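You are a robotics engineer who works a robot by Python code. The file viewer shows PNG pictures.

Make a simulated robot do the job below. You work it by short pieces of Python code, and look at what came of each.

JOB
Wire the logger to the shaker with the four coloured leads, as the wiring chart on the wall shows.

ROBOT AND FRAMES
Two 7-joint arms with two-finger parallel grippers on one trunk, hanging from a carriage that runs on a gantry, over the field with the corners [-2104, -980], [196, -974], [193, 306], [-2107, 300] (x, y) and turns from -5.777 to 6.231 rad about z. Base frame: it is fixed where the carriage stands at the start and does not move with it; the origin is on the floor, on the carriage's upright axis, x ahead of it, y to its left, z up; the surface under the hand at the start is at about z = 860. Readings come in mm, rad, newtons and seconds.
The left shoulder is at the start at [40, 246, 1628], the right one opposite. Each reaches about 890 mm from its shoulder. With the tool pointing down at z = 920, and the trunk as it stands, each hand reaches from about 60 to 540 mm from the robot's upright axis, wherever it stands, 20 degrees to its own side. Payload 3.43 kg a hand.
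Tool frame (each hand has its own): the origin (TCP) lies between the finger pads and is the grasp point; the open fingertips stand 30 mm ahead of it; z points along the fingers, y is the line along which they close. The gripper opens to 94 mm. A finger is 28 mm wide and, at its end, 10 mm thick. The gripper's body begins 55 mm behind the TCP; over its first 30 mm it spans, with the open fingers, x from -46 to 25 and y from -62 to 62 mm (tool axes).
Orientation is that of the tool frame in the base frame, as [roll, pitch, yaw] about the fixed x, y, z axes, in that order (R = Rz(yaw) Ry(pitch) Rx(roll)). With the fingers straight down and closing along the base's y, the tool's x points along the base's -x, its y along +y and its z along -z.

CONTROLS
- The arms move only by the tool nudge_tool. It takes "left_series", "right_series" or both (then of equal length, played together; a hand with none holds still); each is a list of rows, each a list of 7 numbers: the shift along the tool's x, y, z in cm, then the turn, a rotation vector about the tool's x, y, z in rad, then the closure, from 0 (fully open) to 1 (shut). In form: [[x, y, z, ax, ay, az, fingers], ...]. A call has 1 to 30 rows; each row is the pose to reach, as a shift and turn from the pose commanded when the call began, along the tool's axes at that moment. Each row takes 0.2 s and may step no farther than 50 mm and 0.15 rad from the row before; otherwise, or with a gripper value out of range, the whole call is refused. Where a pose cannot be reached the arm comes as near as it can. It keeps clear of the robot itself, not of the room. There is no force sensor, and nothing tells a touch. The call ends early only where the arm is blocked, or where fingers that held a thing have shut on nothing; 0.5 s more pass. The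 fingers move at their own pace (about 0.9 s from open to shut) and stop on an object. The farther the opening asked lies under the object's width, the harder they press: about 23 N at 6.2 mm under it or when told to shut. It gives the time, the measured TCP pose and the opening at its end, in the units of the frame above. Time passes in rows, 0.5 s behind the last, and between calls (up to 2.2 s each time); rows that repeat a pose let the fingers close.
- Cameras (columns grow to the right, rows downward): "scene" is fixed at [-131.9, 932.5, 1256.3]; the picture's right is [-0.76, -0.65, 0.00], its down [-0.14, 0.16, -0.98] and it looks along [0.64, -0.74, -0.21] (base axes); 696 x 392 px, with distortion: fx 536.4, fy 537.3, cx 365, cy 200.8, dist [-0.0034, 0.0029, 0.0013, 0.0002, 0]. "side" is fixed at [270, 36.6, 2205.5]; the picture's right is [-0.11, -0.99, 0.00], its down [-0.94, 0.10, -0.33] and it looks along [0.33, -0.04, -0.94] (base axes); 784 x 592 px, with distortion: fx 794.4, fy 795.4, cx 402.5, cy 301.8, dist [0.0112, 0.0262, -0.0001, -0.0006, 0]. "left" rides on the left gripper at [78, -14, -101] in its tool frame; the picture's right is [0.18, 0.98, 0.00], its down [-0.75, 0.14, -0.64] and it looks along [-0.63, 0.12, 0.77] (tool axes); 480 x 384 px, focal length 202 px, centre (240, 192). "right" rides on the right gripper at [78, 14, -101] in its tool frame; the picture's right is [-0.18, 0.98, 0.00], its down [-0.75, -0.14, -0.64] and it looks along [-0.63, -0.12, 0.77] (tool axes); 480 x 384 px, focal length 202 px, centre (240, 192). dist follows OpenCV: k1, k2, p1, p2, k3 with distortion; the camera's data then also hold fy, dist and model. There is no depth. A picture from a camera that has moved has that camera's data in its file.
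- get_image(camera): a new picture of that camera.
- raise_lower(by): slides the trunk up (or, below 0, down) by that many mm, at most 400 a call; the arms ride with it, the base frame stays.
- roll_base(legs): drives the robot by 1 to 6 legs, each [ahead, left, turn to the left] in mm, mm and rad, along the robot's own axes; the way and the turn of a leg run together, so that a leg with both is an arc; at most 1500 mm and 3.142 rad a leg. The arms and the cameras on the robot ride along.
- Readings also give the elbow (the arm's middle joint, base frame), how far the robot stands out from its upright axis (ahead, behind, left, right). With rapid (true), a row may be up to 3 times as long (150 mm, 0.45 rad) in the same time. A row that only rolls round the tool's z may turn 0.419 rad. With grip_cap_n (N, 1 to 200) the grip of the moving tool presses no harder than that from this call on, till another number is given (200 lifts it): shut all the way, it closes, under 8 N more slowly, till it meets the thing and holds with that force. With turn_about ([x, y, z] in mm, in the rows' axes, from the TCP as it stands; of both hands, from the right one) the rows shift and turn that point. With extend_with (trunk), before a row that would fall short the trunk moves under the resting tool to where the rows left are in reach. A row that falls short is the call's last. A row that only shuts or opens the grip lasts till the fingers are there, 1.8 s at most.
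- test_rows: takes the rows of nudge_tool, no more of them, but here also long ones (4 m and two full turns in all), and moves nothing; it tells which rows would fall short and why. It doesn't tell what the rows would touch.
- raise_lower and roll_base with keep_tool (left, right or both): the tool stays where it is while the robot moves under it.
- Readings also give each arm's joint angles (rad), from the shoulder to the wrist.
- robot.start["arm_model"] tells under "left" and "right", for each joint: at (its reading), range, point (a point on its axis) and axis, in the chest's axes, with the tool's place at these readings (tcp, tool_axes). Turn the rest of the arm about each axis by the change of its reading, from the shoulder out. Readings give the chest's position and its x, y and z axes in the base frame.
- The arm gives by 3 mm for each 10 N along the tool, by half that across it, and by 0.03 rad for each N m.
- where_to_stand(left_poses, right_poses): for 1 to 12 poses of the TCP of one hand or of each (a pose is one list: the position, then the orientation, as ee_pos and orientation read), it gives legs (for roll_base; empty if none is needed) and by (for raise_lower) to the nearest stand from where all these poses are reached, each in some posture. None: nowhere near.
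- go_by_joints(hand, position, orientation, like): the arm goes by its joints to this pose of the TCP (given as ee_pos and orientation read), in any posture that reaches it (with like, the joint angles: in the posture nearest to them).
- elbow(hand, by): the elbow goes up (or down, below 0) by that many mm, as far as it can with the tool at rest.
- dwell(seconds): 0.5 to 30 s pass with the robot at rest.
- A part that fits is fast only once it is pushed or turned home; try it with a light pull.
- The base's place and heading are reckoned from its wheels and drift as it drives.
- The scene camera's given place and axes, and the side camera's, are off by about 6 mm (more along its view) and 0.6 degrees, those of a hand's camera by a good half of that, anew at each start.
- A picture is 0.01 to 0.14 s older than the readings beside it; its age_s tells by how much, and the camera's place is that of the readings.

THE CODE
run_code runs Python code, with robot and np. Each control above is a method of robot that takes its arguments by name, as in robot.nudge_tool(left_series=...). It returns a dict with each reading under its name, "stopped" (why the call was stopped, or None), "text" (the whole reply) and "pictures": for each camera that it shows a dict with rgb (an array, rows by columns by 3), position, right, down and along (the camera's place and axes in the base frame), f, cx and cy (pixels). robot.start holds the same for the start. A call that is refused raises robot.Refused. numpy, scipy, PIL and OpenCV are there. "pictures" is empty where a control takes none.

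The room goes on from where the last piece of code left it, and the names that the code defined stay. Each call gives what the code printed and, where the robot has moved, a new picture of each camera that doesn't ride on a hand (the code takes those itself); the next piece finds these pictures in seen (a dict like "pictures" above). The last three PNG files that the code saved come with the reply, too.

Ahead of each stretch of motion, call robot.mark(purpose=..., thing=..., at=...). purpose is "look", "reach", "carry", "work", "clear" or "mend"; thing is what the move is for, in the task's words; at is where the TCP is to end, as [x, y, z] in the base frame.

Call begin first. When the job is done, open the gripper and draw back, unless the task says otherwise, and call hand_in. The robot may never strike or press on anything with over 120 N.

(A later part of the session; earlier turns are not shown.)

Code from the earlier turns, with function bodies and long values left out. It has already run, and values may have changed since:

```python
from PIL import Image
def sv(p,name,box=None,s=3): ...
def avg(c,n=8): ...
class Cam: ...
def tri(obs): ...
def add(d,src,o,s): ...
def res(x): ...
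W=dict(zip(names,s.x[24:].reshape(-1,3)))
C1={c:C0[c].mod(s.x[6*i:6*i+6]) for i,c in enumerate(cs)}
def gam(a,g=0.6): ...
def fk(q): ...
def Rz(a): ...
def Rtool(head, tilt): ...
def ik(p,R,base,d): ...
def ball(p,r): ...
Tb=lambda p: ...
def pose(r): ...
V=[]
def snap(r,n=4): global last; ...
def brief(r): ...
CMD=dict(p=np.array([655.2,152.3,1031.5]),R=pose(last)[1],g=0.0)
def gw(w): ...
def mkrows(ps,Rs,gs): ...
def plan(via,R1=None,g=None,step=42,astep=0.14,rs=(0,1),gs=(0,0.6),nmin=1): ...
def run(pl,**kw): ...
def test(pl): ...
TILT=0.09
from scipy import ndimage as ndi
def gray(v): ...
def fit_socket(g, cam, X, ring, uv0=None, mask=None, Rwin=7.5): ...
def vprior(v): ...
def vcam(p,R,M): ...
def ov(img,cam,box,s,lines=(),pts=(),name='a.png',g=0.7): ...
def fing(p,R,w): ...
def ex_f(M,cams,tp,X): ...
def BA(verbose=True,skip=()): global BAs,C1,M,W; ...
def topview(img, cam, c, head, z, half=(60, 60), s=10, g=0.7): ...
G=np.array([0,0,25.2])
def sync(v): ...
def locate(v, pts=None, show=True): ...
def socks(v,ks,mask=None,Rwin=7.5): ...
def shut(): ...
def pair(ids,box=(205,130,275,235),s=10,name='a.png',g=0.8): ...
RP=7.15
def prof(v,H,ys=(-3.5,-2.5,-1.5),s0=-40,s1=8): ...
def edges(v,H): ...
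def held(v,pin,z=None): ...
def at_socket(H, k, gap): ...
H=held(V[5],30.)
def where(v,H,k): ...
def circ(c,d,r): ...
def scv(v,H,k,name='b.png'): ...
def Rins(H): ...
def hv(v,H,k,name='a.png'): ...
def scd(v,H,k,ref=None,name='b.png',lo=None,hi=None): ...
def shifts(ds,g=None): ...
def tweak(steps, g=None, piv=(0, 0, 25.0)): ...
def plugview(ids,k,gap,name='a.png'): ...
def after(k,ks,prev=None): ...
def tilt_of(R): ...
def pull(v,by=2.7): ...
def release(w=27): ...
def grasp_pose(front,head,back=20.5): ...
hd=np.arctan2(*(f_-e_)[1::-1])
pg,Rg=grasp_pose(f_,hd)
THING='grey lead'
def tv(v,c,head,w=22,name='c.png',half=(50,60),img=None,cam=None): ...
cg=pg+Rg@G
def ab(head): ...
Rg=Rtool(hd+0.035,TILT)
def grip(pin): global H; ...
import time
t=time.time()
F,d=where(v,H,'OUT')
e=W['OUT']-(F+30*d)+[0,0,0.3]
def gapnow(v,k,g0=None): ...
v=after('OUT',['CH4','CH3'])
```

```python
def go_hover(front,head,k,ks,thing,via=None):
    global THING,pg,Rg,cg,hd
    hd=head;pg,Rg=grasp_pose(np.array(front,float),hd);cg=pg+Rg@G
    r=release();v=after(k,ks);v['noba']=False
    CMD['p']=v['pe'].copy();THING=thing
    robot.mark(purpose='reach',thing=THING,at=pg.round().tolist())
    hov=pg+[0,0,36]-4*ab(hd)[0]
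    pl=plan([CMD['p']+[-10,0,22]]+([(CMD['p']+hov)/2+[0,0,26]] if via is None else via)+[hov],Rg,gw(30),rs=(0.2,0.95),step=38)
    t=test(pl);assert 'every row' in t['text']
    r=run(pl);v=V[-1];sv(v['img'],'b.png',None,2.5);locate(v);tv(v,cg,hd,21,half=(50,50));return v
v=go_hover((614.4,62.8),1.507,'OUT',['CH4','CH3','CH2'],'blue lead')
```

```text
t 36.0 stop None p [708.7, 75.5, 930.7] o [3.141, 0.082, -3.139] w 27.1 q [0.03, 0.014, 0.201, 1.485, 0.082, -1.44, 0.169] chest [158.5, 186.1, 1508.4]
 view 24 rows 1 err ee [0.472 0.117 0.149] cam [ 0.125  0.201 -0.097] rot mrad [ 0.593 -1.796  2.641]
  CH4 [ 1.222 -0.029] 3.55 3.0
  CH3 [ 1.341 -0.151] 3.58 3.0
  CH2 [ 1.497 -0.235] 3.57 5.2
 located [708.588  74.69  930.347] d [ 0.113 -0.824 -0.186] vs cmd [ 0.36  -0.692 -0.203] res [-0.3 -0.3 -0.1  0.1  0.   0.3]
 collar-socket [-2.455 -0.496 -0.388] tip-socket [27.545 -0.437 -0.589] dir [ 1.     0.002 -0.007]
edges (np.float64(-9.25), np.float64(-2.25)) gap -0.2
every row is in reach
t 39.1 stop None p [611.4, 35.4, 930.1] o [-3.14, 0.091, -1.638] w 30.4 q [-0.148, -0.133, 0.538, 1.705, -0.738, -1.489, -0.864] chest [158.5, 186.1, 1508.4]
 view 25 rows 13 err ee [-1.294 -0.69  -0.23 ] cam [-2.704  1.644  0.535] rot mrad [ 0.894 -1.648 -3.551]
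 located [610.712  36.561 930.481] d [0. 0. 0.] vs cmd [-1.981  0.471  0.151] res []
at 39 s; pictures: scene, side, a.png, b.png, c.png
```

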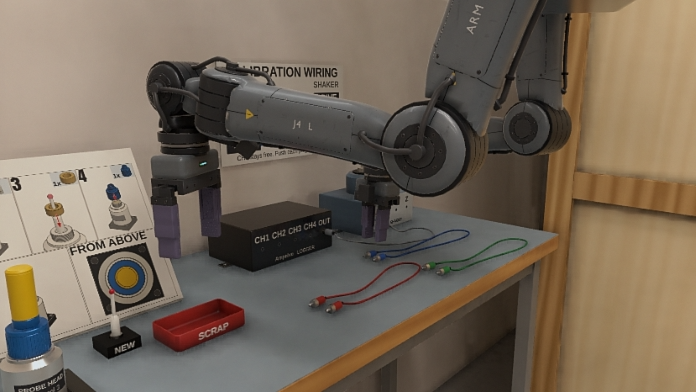

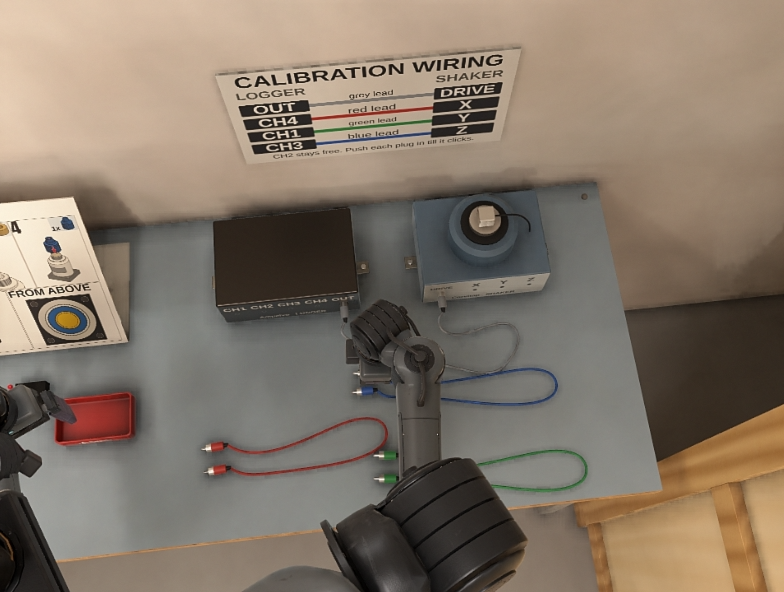

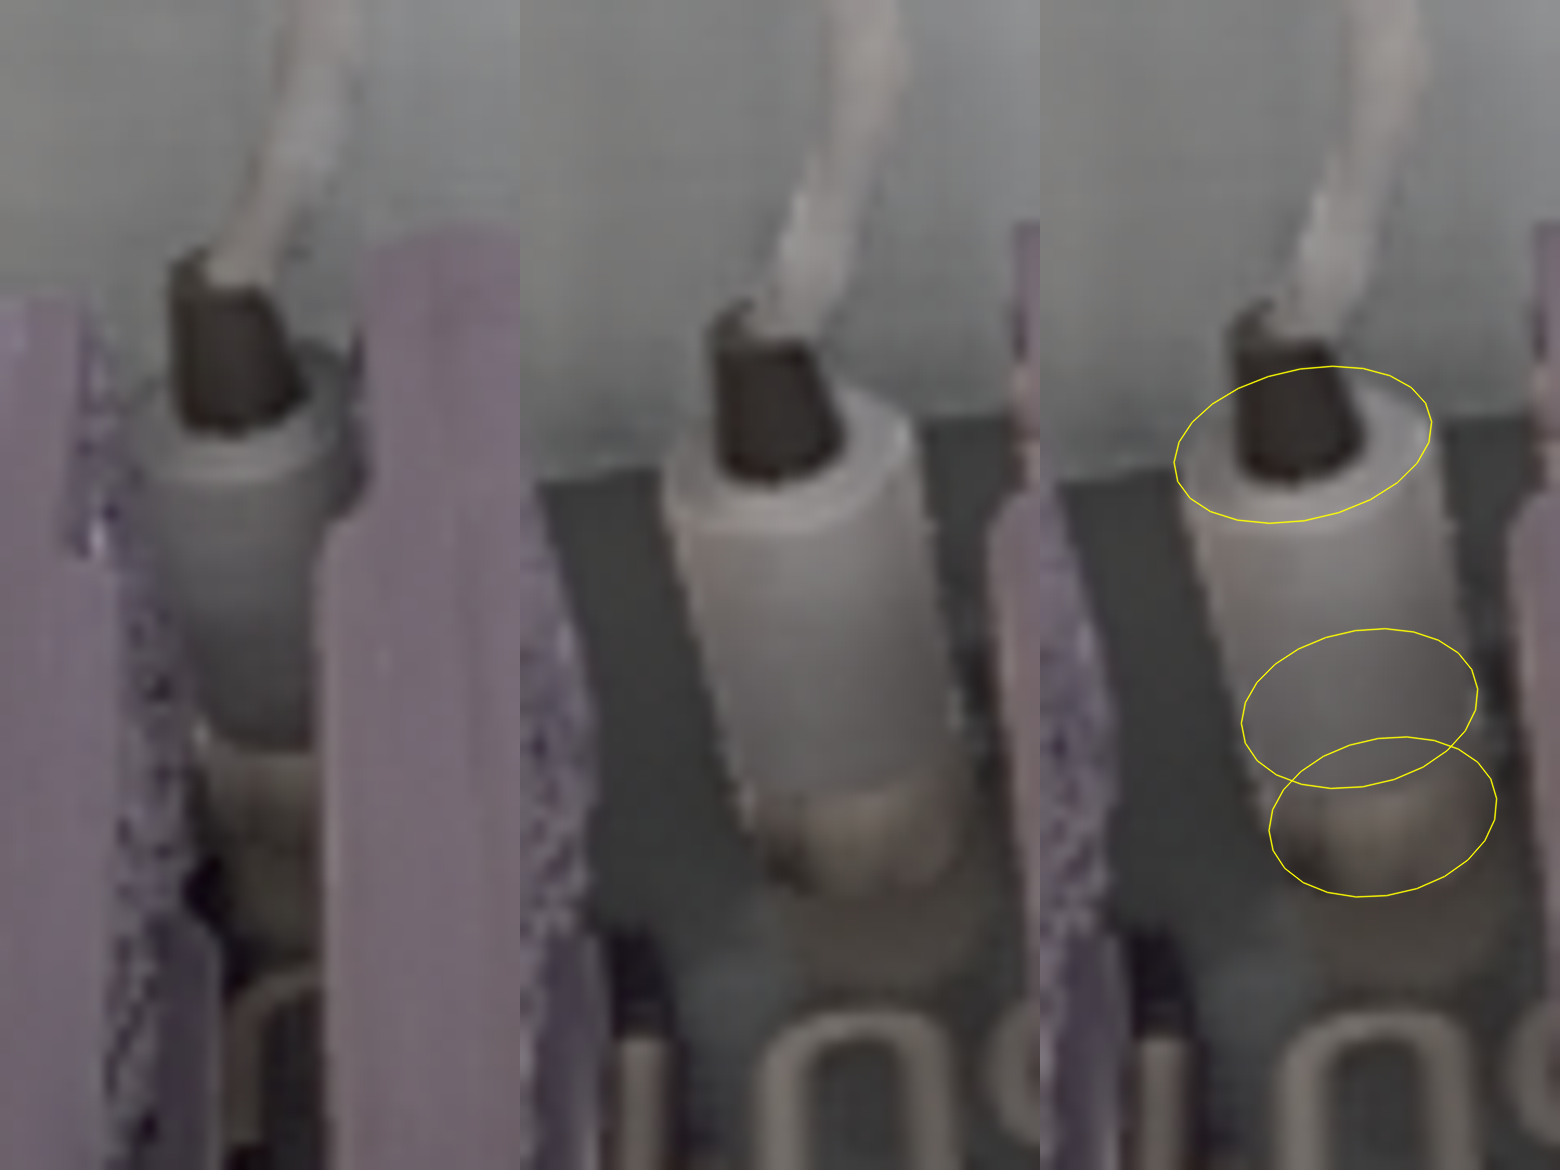

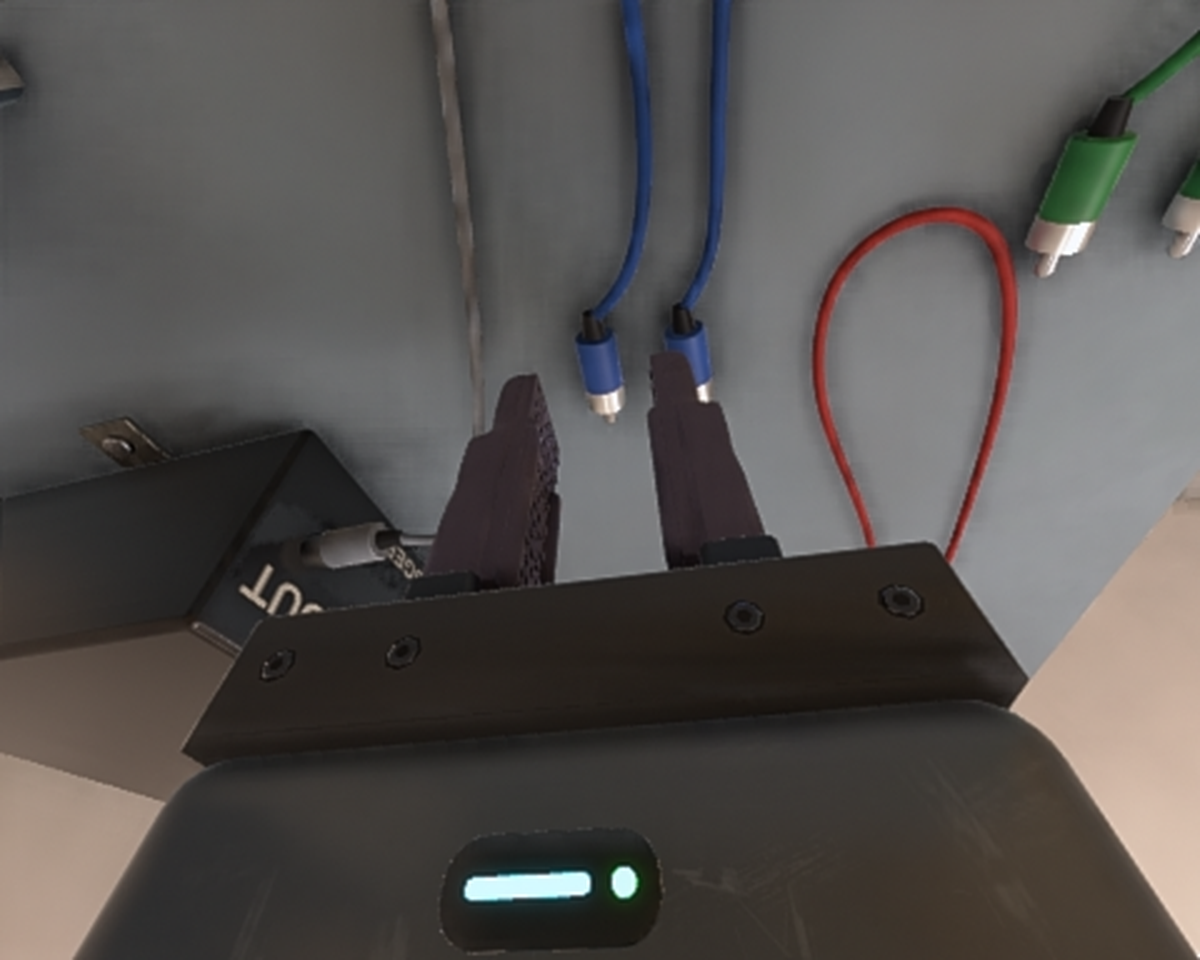

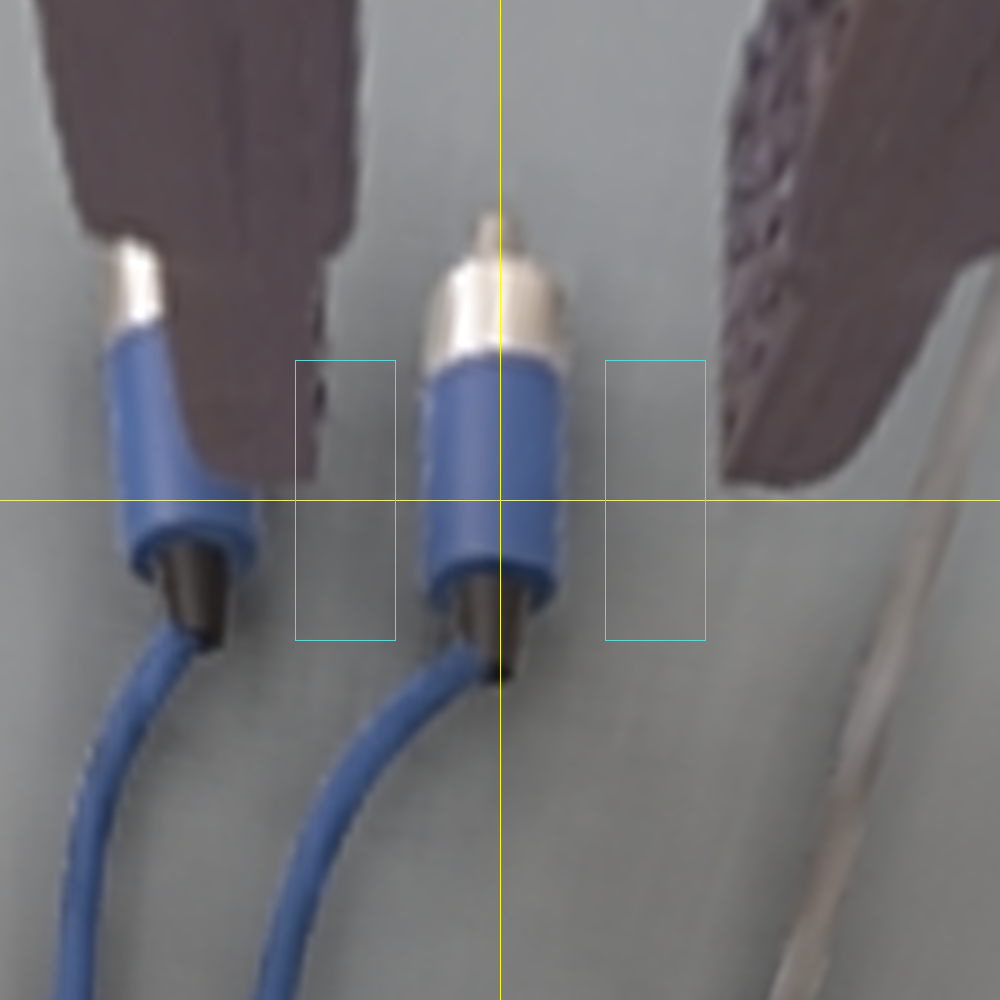

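```python
def descend(da,db,dh,w=21):
    global cg,hd
    v=V[-1];CMD['p']=v['pe'].copy();a_,b_=ab(hd);cg=cg+da*a_+db*b_;hd+=dh
    R=Rtool(hd,TILT);p=cg-R@G
    r=run(plan([p+[0,0,17],p],R,gw(w),step=20,rs=(0,0.5),gs=(0,0.15)))
    v=V[-1];locate(v);tv(v,v['pe']+v['Re']@G,hd,w,half=(50,50));return v
def carry(k,ks,via,rs=(0.15,0.85),gap=6):
    pp=at_socket(H,k,H['pin']+gap)
    robot.mark(purpose='carry',thing=THING,at=pp.round().tolist())
    pl=plan([CMD['p']+[3,0,28]]+via(pp)+[pp],Rins(H),rs=rs,step=38);t=test(pl);assert 'every row' in t['text']
    r=run(pl)
    v=V[-1];print(edges(v,H));socks(v,ks);locate(v);where(v,H,k)
    hv(v,H,k);pair([H['view'],len(V)-1],name='b.png',s=8);return v
v=descend(0,-0.5,0)
assert np.linalg.norm(v['pe']-CMD['p'])<2
r=grip(9.5)
assert 12.5<r['right_gripper_width']<14.5
v=carry('Z',['X','Y'],lambda pp:[[645,-70,965],pp+[-24,35,15]],rs=(0.1,0.75))
sv(v['img'],'c.png',None,2.5)
```

```text
t 40.3 stop None p [613.6, 38.7, 894.4] o [3.141, 0.091, -1.638] w 21.4 q [-0.168, -0.037, 0.431, 1.585, -0.663, -1.365, -0.826] chest [158.5, 186.1, 1508.4]
 view 26 rows 4 err ee [ 1.15  -1.413  0.07 ] cam [-1.38  -0.662  0.105] rot mrad [ 1.036  0.524 -3.354]
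 located [612.363  39.    894.354] d [0. 0. 0.] vs cmd [-0.087 -1.113  0.024] res []
t 41.1 stop None p [613.6, 38.7, 894.4] o [-3.14, 0.091, -1.638] w 13.7 q [-0.168, -0.037, 0.431, 1.585, -0.663, -1.365, -0.826] chest [158.5, 186.1, 1508.4]
 view 27 rows 1 err ee [ 1.15  -1.413  0.07 ] cam [-1.16  -0.68   0.135] rot mrad [ 0.894 -1.648 -3.551]
held: G z 25.21072699386646 edges (np.float64(-10.0), np.float64(-1.5)) F [-18.675   0.     26.885] d [-0.996  0.     0.089] edges now (np.float64(-8.75), np.float64(-0.25))
every row is in reach
t 44.6 stop None p [696.0, -250.8, 931.4] o [3.14, 0.089, -3.141] w 13.7 q [0.099, 0.14, 1.056, 1.321, -0.218, -1.415, -0.391] chest [158.4, 186.2, 1508.4]
 view 28 rows 15 err ee [-0.739  0.774  0.814] cam [1.147 1.887 0.461] rot mrad [1.586 0.416 0.735]
(np.float64(-8.75), np.float64(-0.25))
  X [1.822 0.027] 3.42 4.0
  Y [1.329 0.086] 3.43 4.2
 located [ 697.183 -251.262  930.702] d [ 0.243 -0.972 -0.526] vs cmd [0.444 0.312 0.116] res [-0.7  0.   0.3 -0.1]
 collar-socket [-15.067   0.337   0.107] tip-socket [-5.567  0.341  0.102] dir [ 1.  0. -0.]
at 45 s; pictures: scene, side, a.png, b.png, c.png
```

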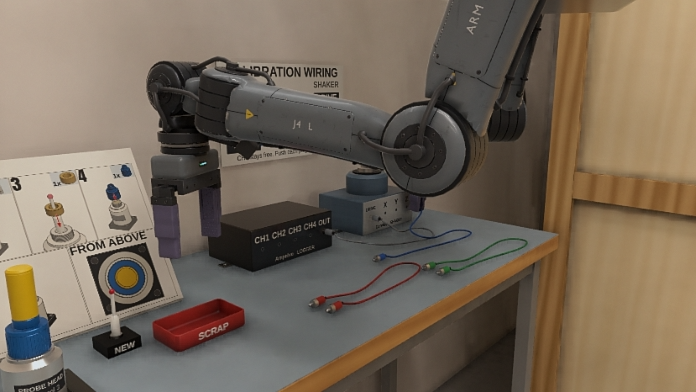

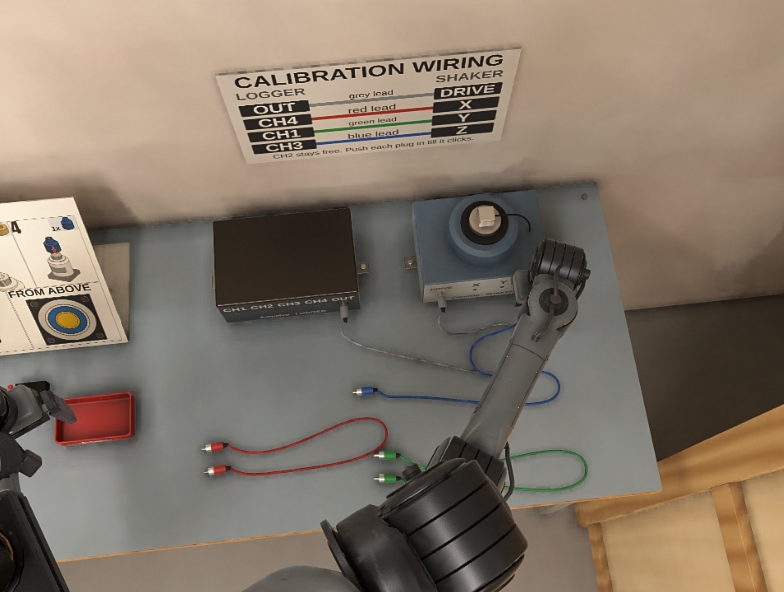

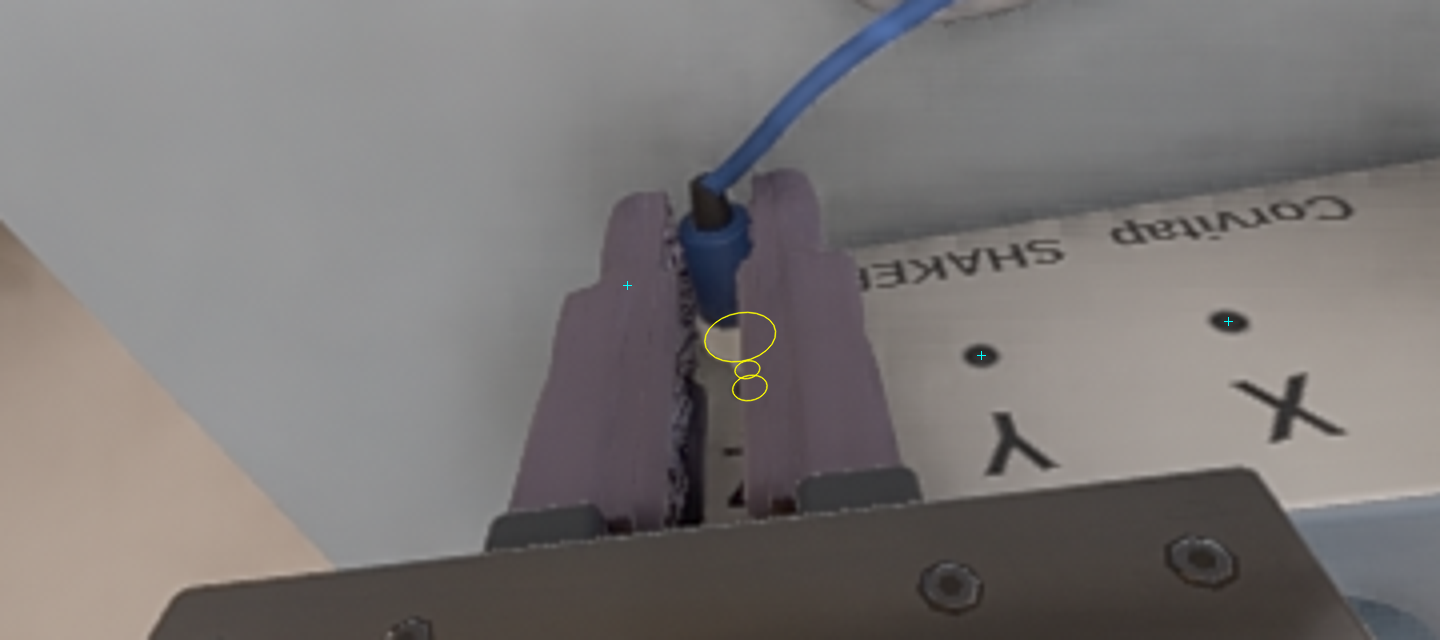

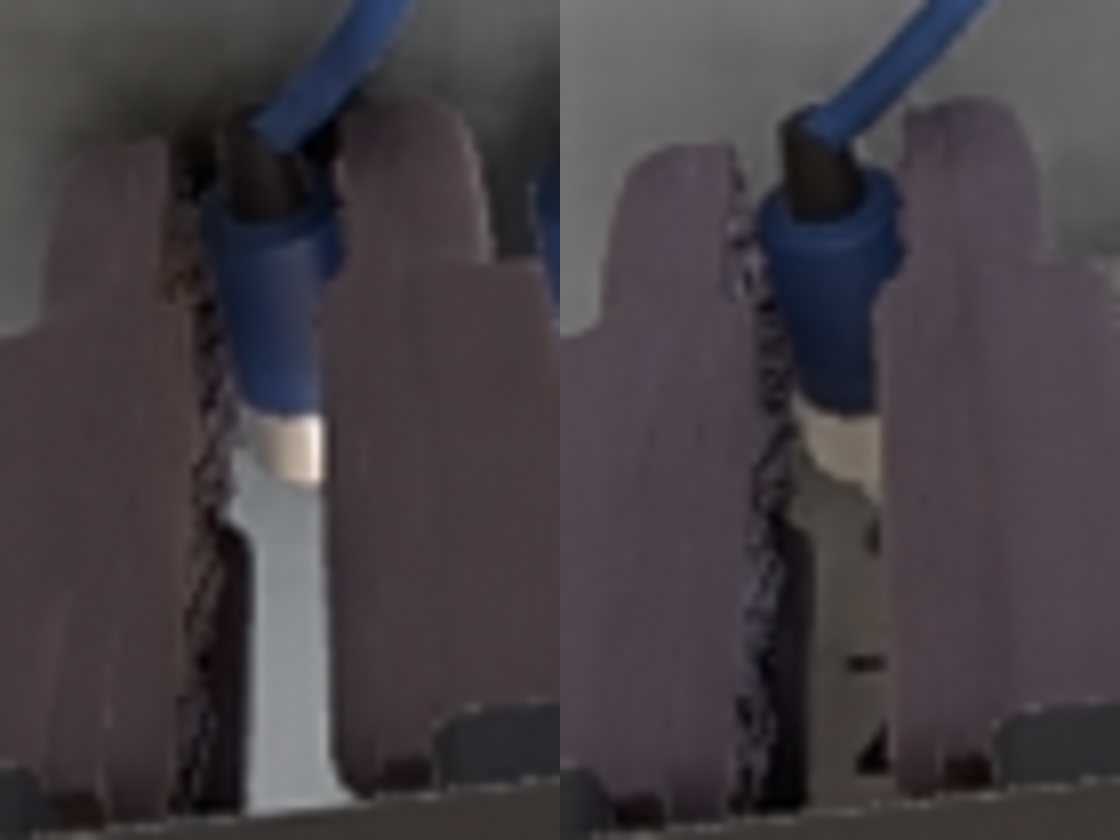

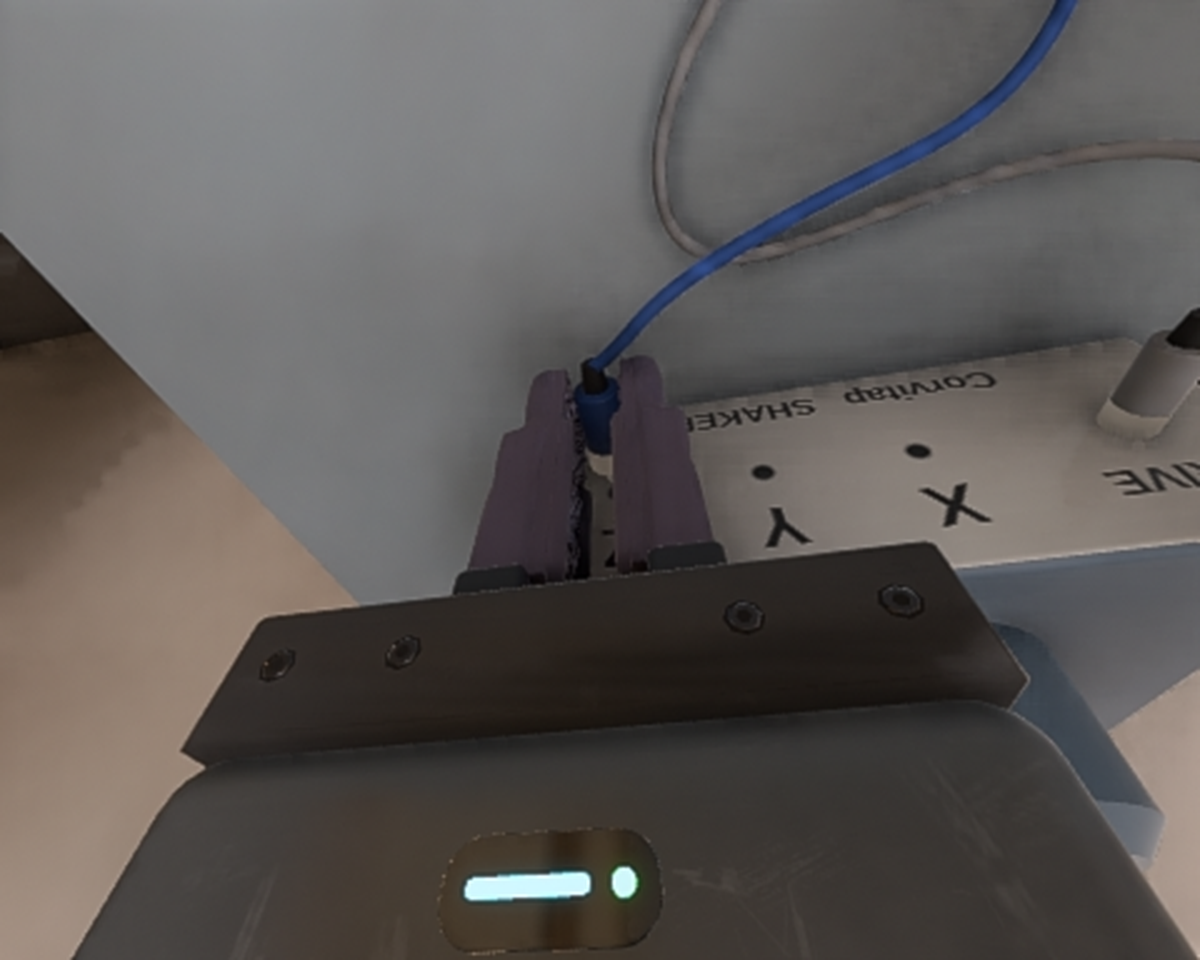

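```python
def enter(k,depth):
    v=V[-1];F,d=where(v,H,k);e=W[k]-(F+H['pin']*d)+[0,0,0.35]
    CMD['p']=v['pe'].copy()
    robot.mark(purpose='work',thing=THING,at=at_socket(H,k,0).round().tolist())
    return e
e=enter('Z',8)
r=tweak([(e[0]+x,e[1],e[2]+z,t) for x,z,t in ((-3,0,0),(0,0,0),(2.5,0,0),(5.5,0.3,0.002),(8.5,1,0.006))])
v=after('Z',['X','Y'])
```

```text
collar-socket [-15.067   0.337   0.107] tip-socket [-5.567  0.341  0.102] dir [ 1.  0. -0.]
t 46.1 stop None p [705.8, -251.3, 931.3] o [-3.141, 0.091, 3.138] w 13.7 q [0.115, 0.162, 1.04, 1.288, -0.209, -1.408, -0.384] chest [157.8, 187.8, 1508.4]
 view 29 rows 5 err ee [-5.301  0.303 -0.636] cam [-4.389  1.53   0.515] rot mrad [-0.582  4.417 -3.648]
  X [ 1.76  -0.074] 3.43 4.1
  Y [1.269 0.131] 3.41 4.8
 located [ 706.456 -251.515  931.293] d [ 0.249 -0.878 -0.528] vs cmd [-4.645  0.088 -0.642] res [-0.6  0.4  0.2 -0.4]
 collar-socket [-5.775 -0.014  0.715] tip-socket [ 3.725 -0.038  0.718] dir [ 1.    -0.003  0.   ]
edges (np.float64(-9.0), np.float64(0.0)) gap 5.23
at 46 s; pictures: scene, side, a.png
```

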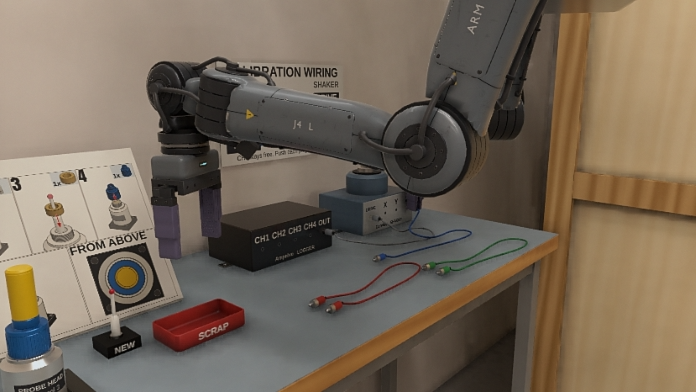

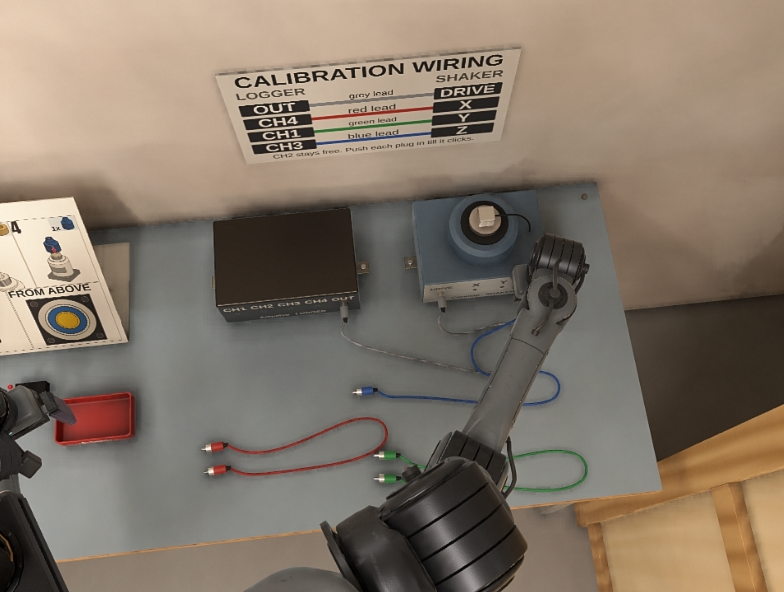

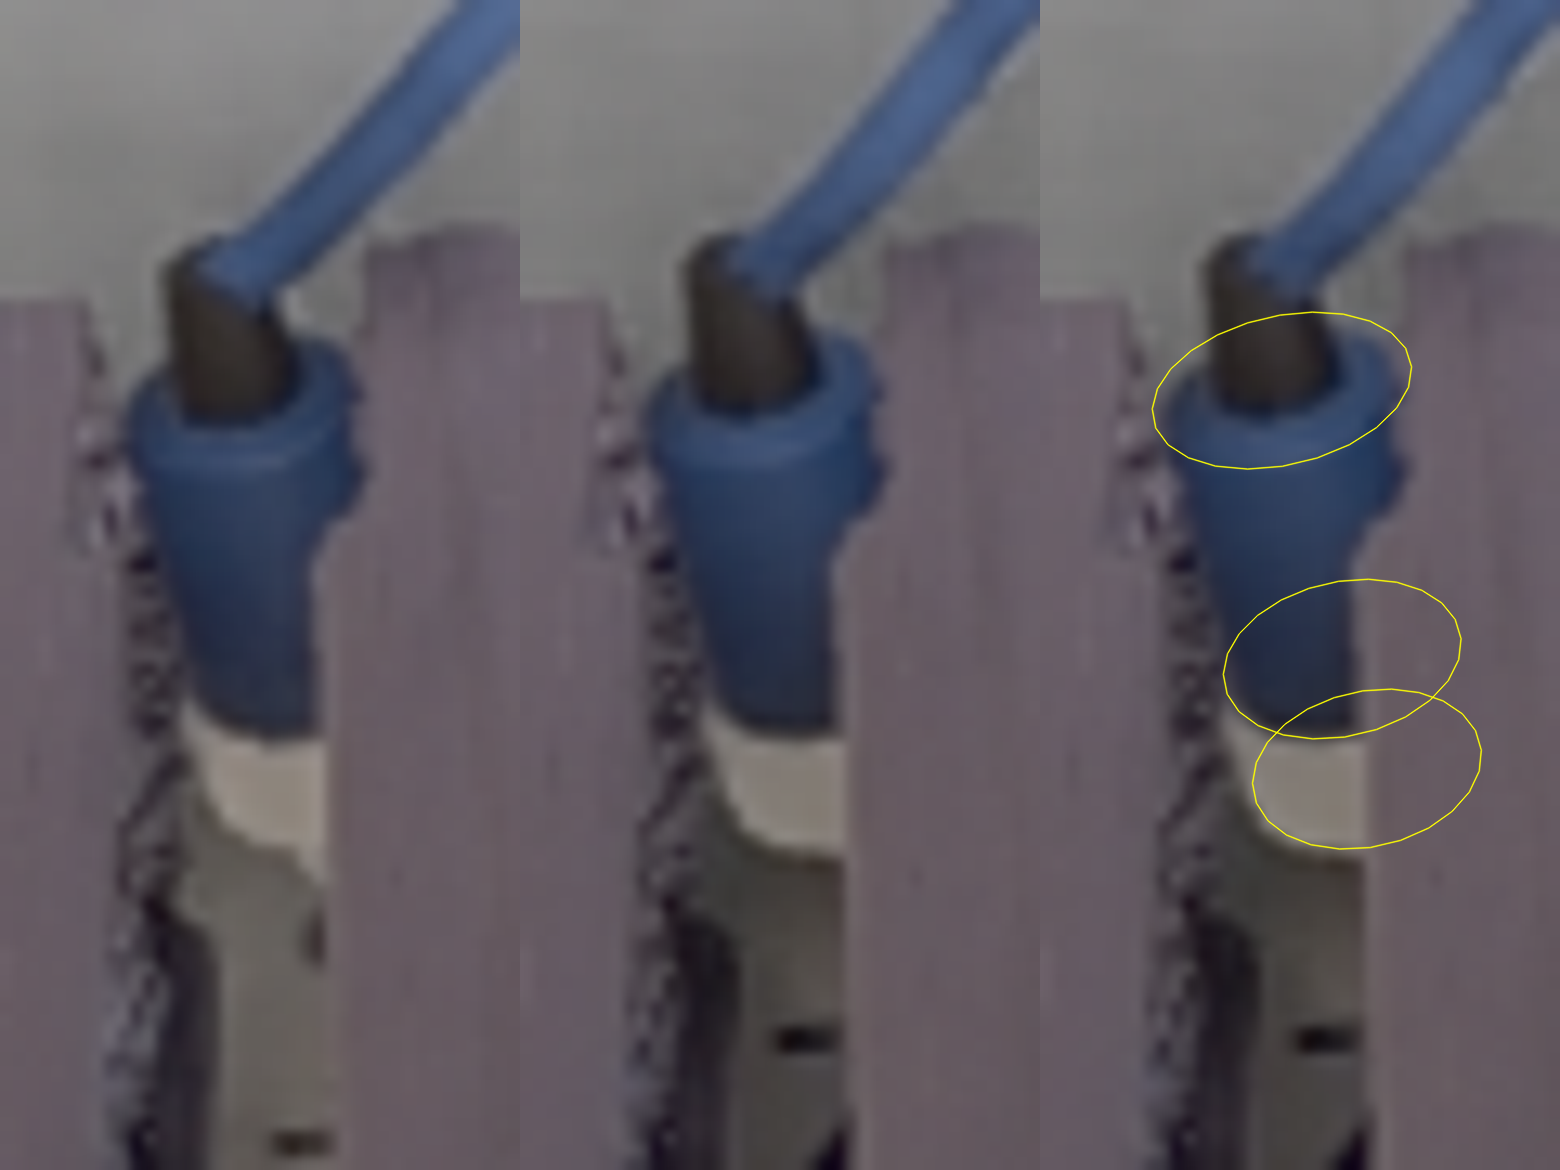

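```python
r=tweak([(2.5,0,1.2,0.004),(5.5,0,2.0,0.008),(8.5,0,2.4,0.010)])
v=after('Z',['X','Y'])
```

```text
t 47.1 stop None p [712.1, -250.7, 932.0] o [3.138, 0.082, 3.138] w 13.7 q [0.127, 0.178, 1.03, 1.267, -0.204, -1.41, -0.38] chest [157.3, 187.6, 1508.4]
 view 30 rows 3 err ee [-7.252  0.903 -2.311] cam [-8.279  1.456 -2.998] rot mrad [ 3.619 23.409 -3.256]
  X [1.882 0.267] 3.42 4.2
  Y [1.62  0.309] 3.39 4.5
 located [ 711.627 -251.432  931.236] d [-0.069 -1.078 -0.511] vs cmd [-7.726  0.171 -3.075] res [-0.2 -0.  -0.2 -0.1]
 collar-socket [-0.748  0.193  0.537] tip-socket [8.752 0.179 0.486] dir [ 1.    -0.002 -0.005]
edges (np.float64(-9.0), np.float64(-0.25)) gap 0.3
at 47 s; pictures: scene, side, a.png
```

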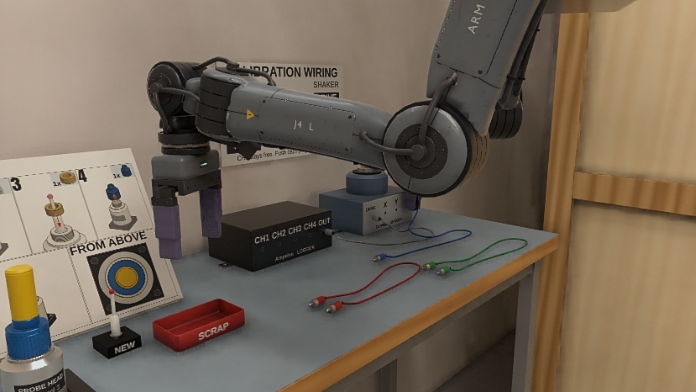

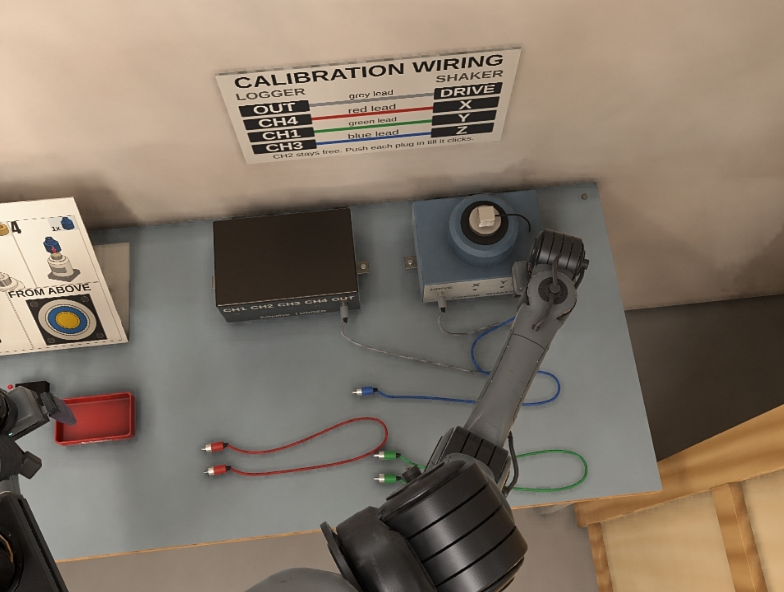

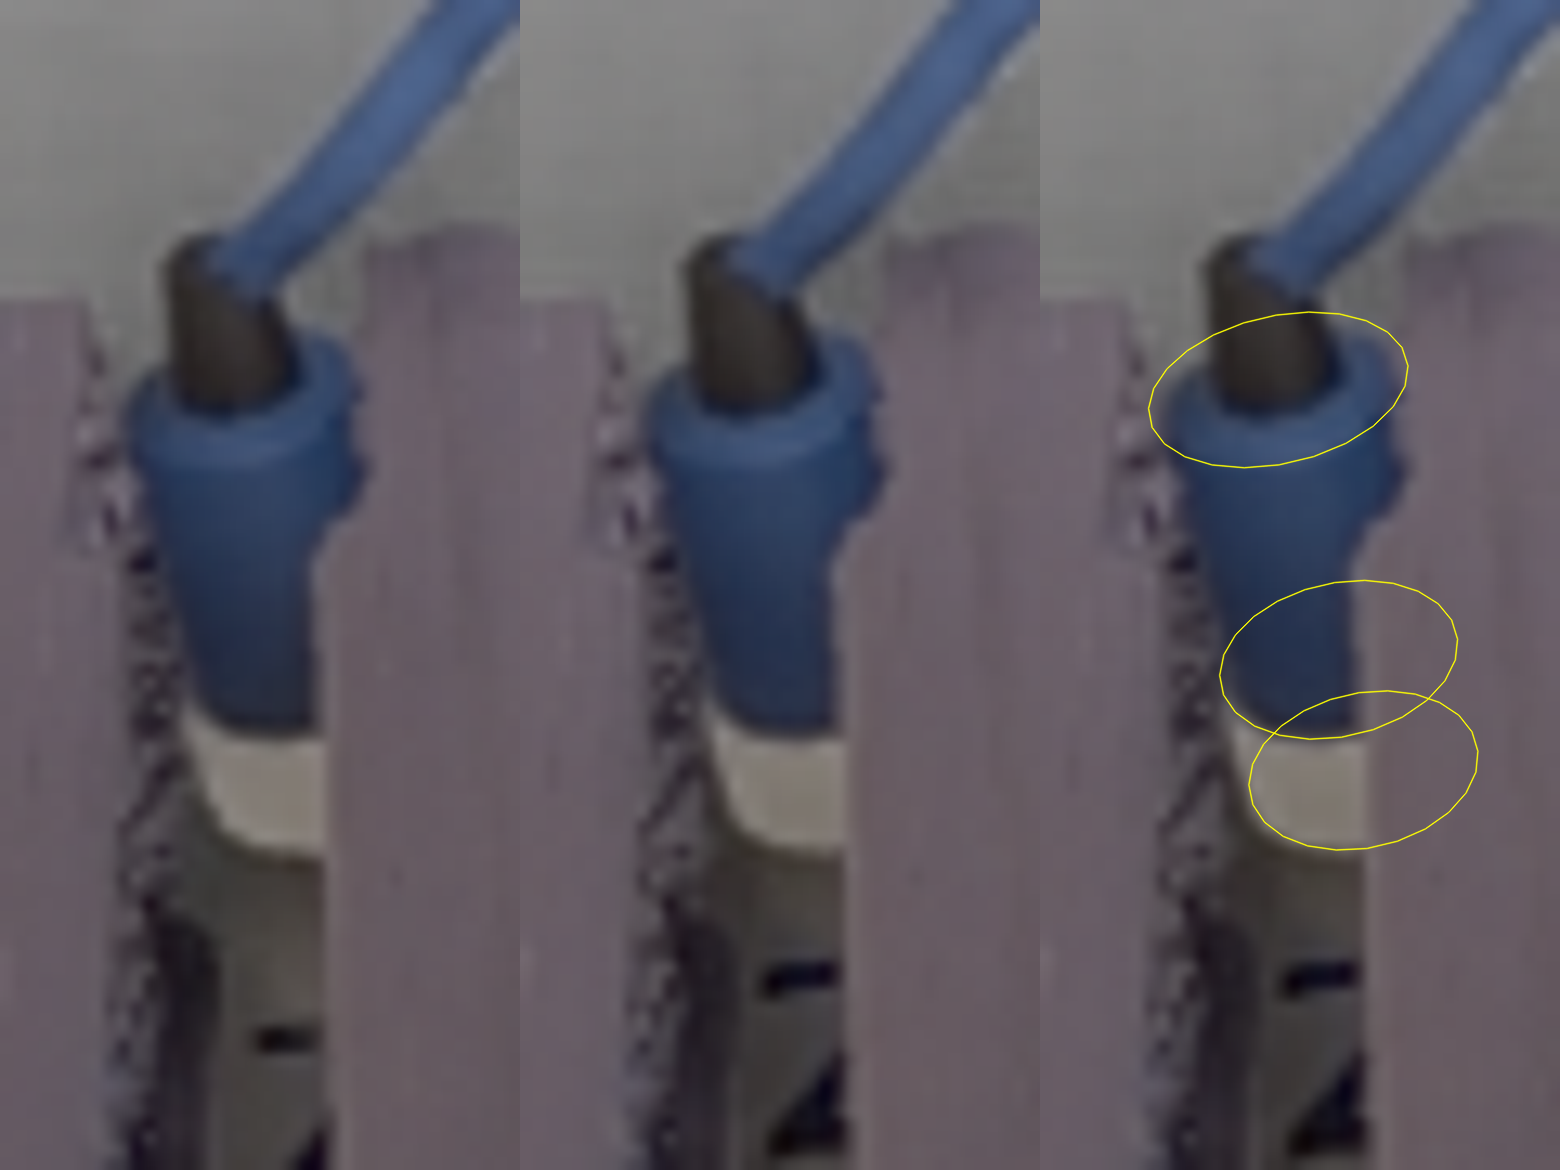

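```python
r=tweak([(2,0,0.9,0.006),(4,0,1.8,0.012)])
v=after('Z',['X','Y'])
```

```text
t 47.9 stop None p [712.3, -250.6, 932.1] o [3.138, 0.08, 3.137] w 13.7 q [0.129, 0.182, 1.026, 1.264, -0.202, -1.412, -0.377] chest [156.9, 187.3, 1508.4]
 view 31 rows 2 err ee [-10.754   1.003  -3.977] cam [-10.884   1.87   -5.137] rot mrad [ 3.661 37.407 -4.238]
  X [1.476 0.445] 3.41 4.1
  Y [1.513 0.43 ] 3.36 4.4
 located [ 711.955 -251.185  931.22 ] d [-0.324 -0.982 -0.346] vs cmd [-11.099   0.418  -4.858] res [ 0.2 -0.1 -0.6 -0.1]
 collar-socket [-0.497  0.371  0.457] tip-socket [9.002 0.328 0.376] dir [ 1.    -0.004 -0.008]
edges (np.float64(-9.0), np.float64(-0.25)) gap 0.25
at 48 s; pictures: scene, side, a.png
```

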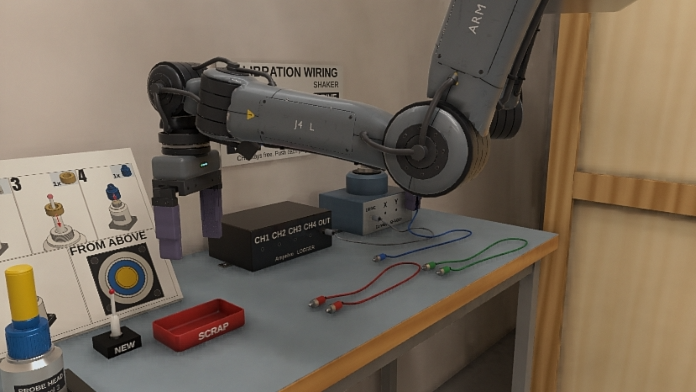

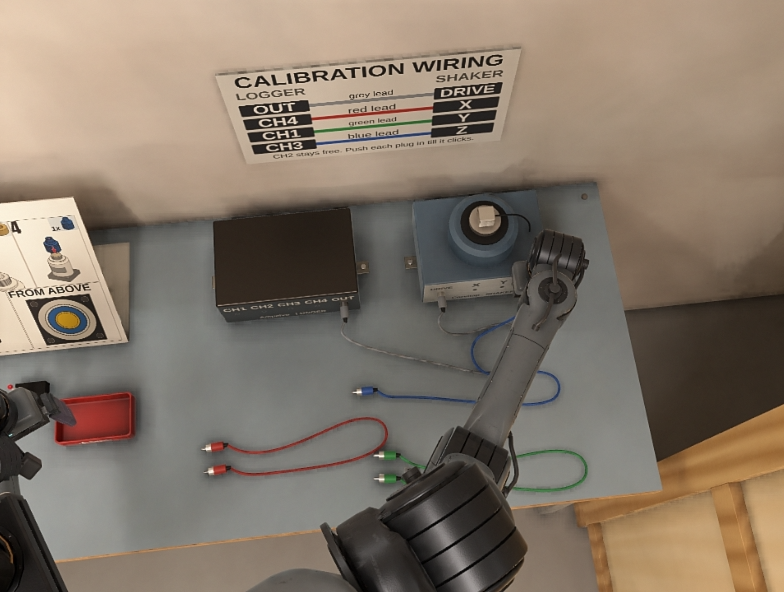

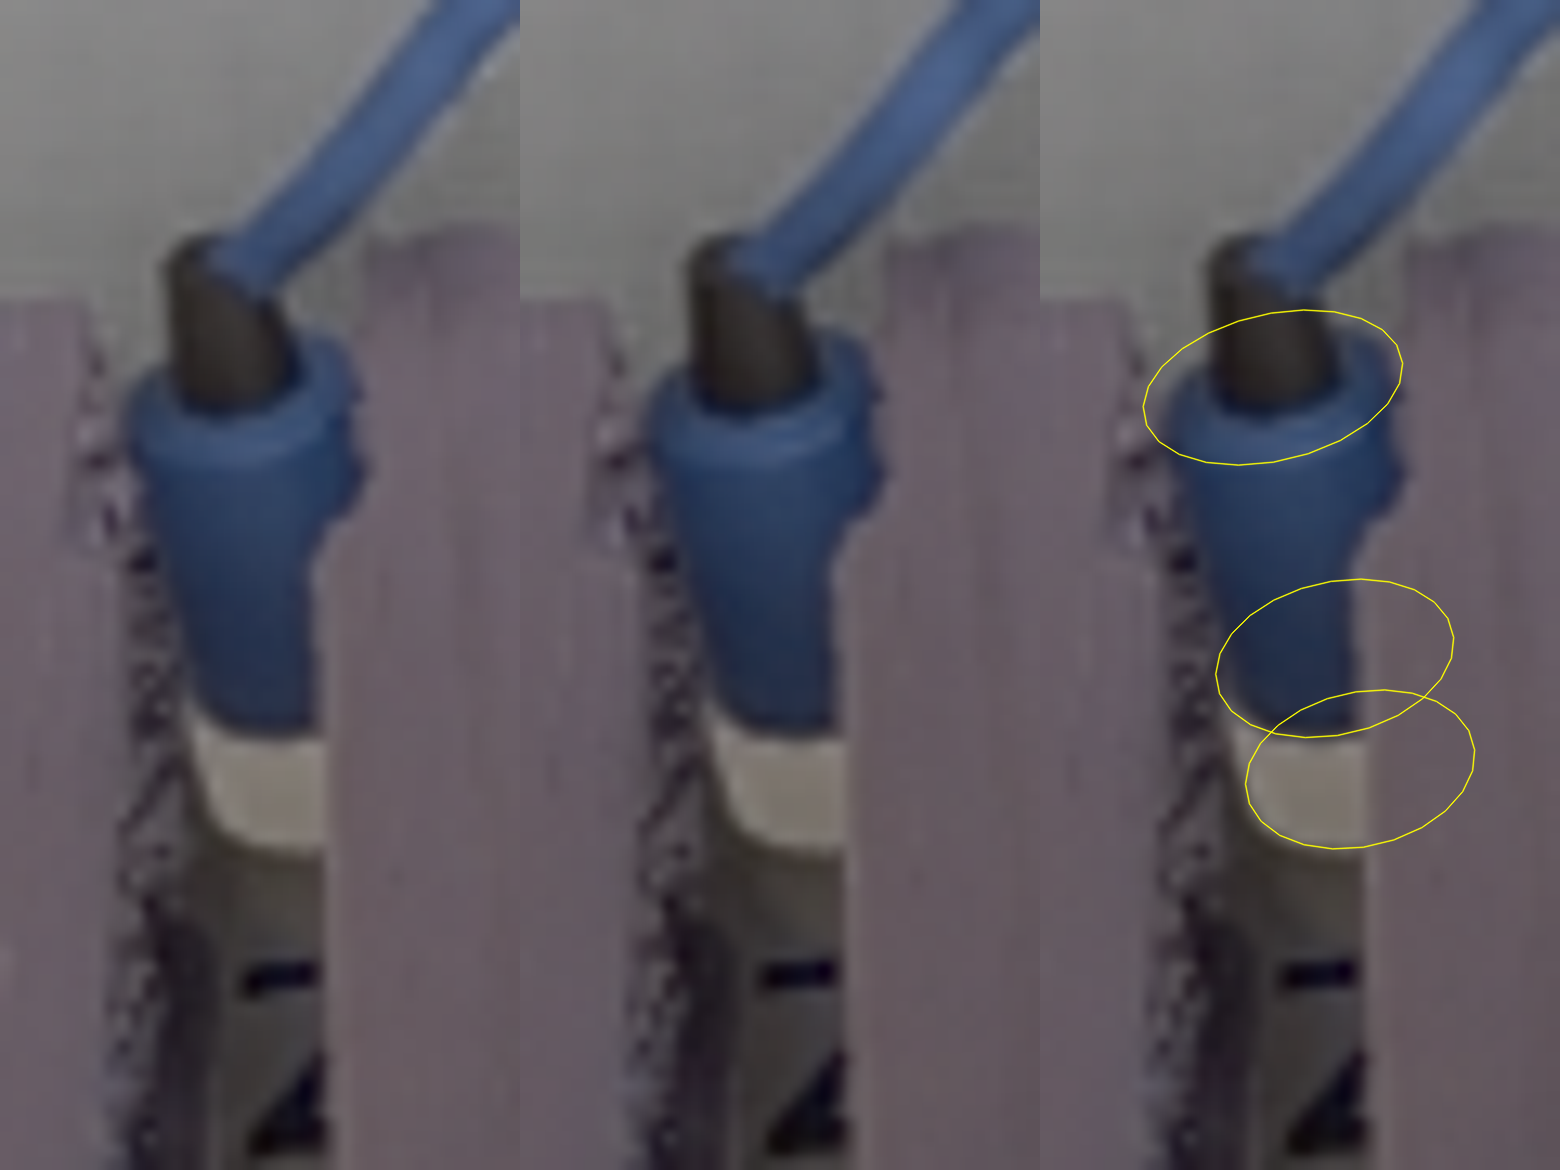

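```python
r=pull(v,2.4)
v=after('Z',['X','Y'])
S=avg('side',6)
def stv(c,head,name='c.png'): return tv(None,c,head,21,name,(50,50),S,C1['side'])
Image.fromarray(np.hstack([stv((580,45),1.6,None)[150:850,150:850],stv((515,305),1.648,None)[150:850,150:850]])).save('c.png')
```

```text
t 48.8 stop None p [712.3, -250.5, 932.2] o [3.141, 0.08, 3.138] w 13.6 q [0.119, 0.173, 1.028, 1.274, -0.202, -1.412, -0.377] chest [159.1, 186.3, 1507.9]
 view 32 rows 3 err ee [2.595 0.621 2.049] cam [0.875 0.171 1.629] rot mrad [ 0.582 -5.058 -3.547]
  X [1.181 0.203] 3.43 4.2
  Y [0.842 0.213] 3.39 4.6
 located [ 711.575 -251.307  931.615] d [ 0.059 -0.548 -0.45 ] vs cmd [ 1.871 -0.187  1.464] res [-0.4 -0.1  0.2 -0. ]
 collar-socket [-0.859  0.187  0.867] tip-socket [8.64  0.149 0.793] dir [ 1.    -0.004 -0.008]
edges (np.float64(-9.0), np.float64(-0.25)) gap 0.11
at 49 s; pictures: scene, side, a.png, c.png
```

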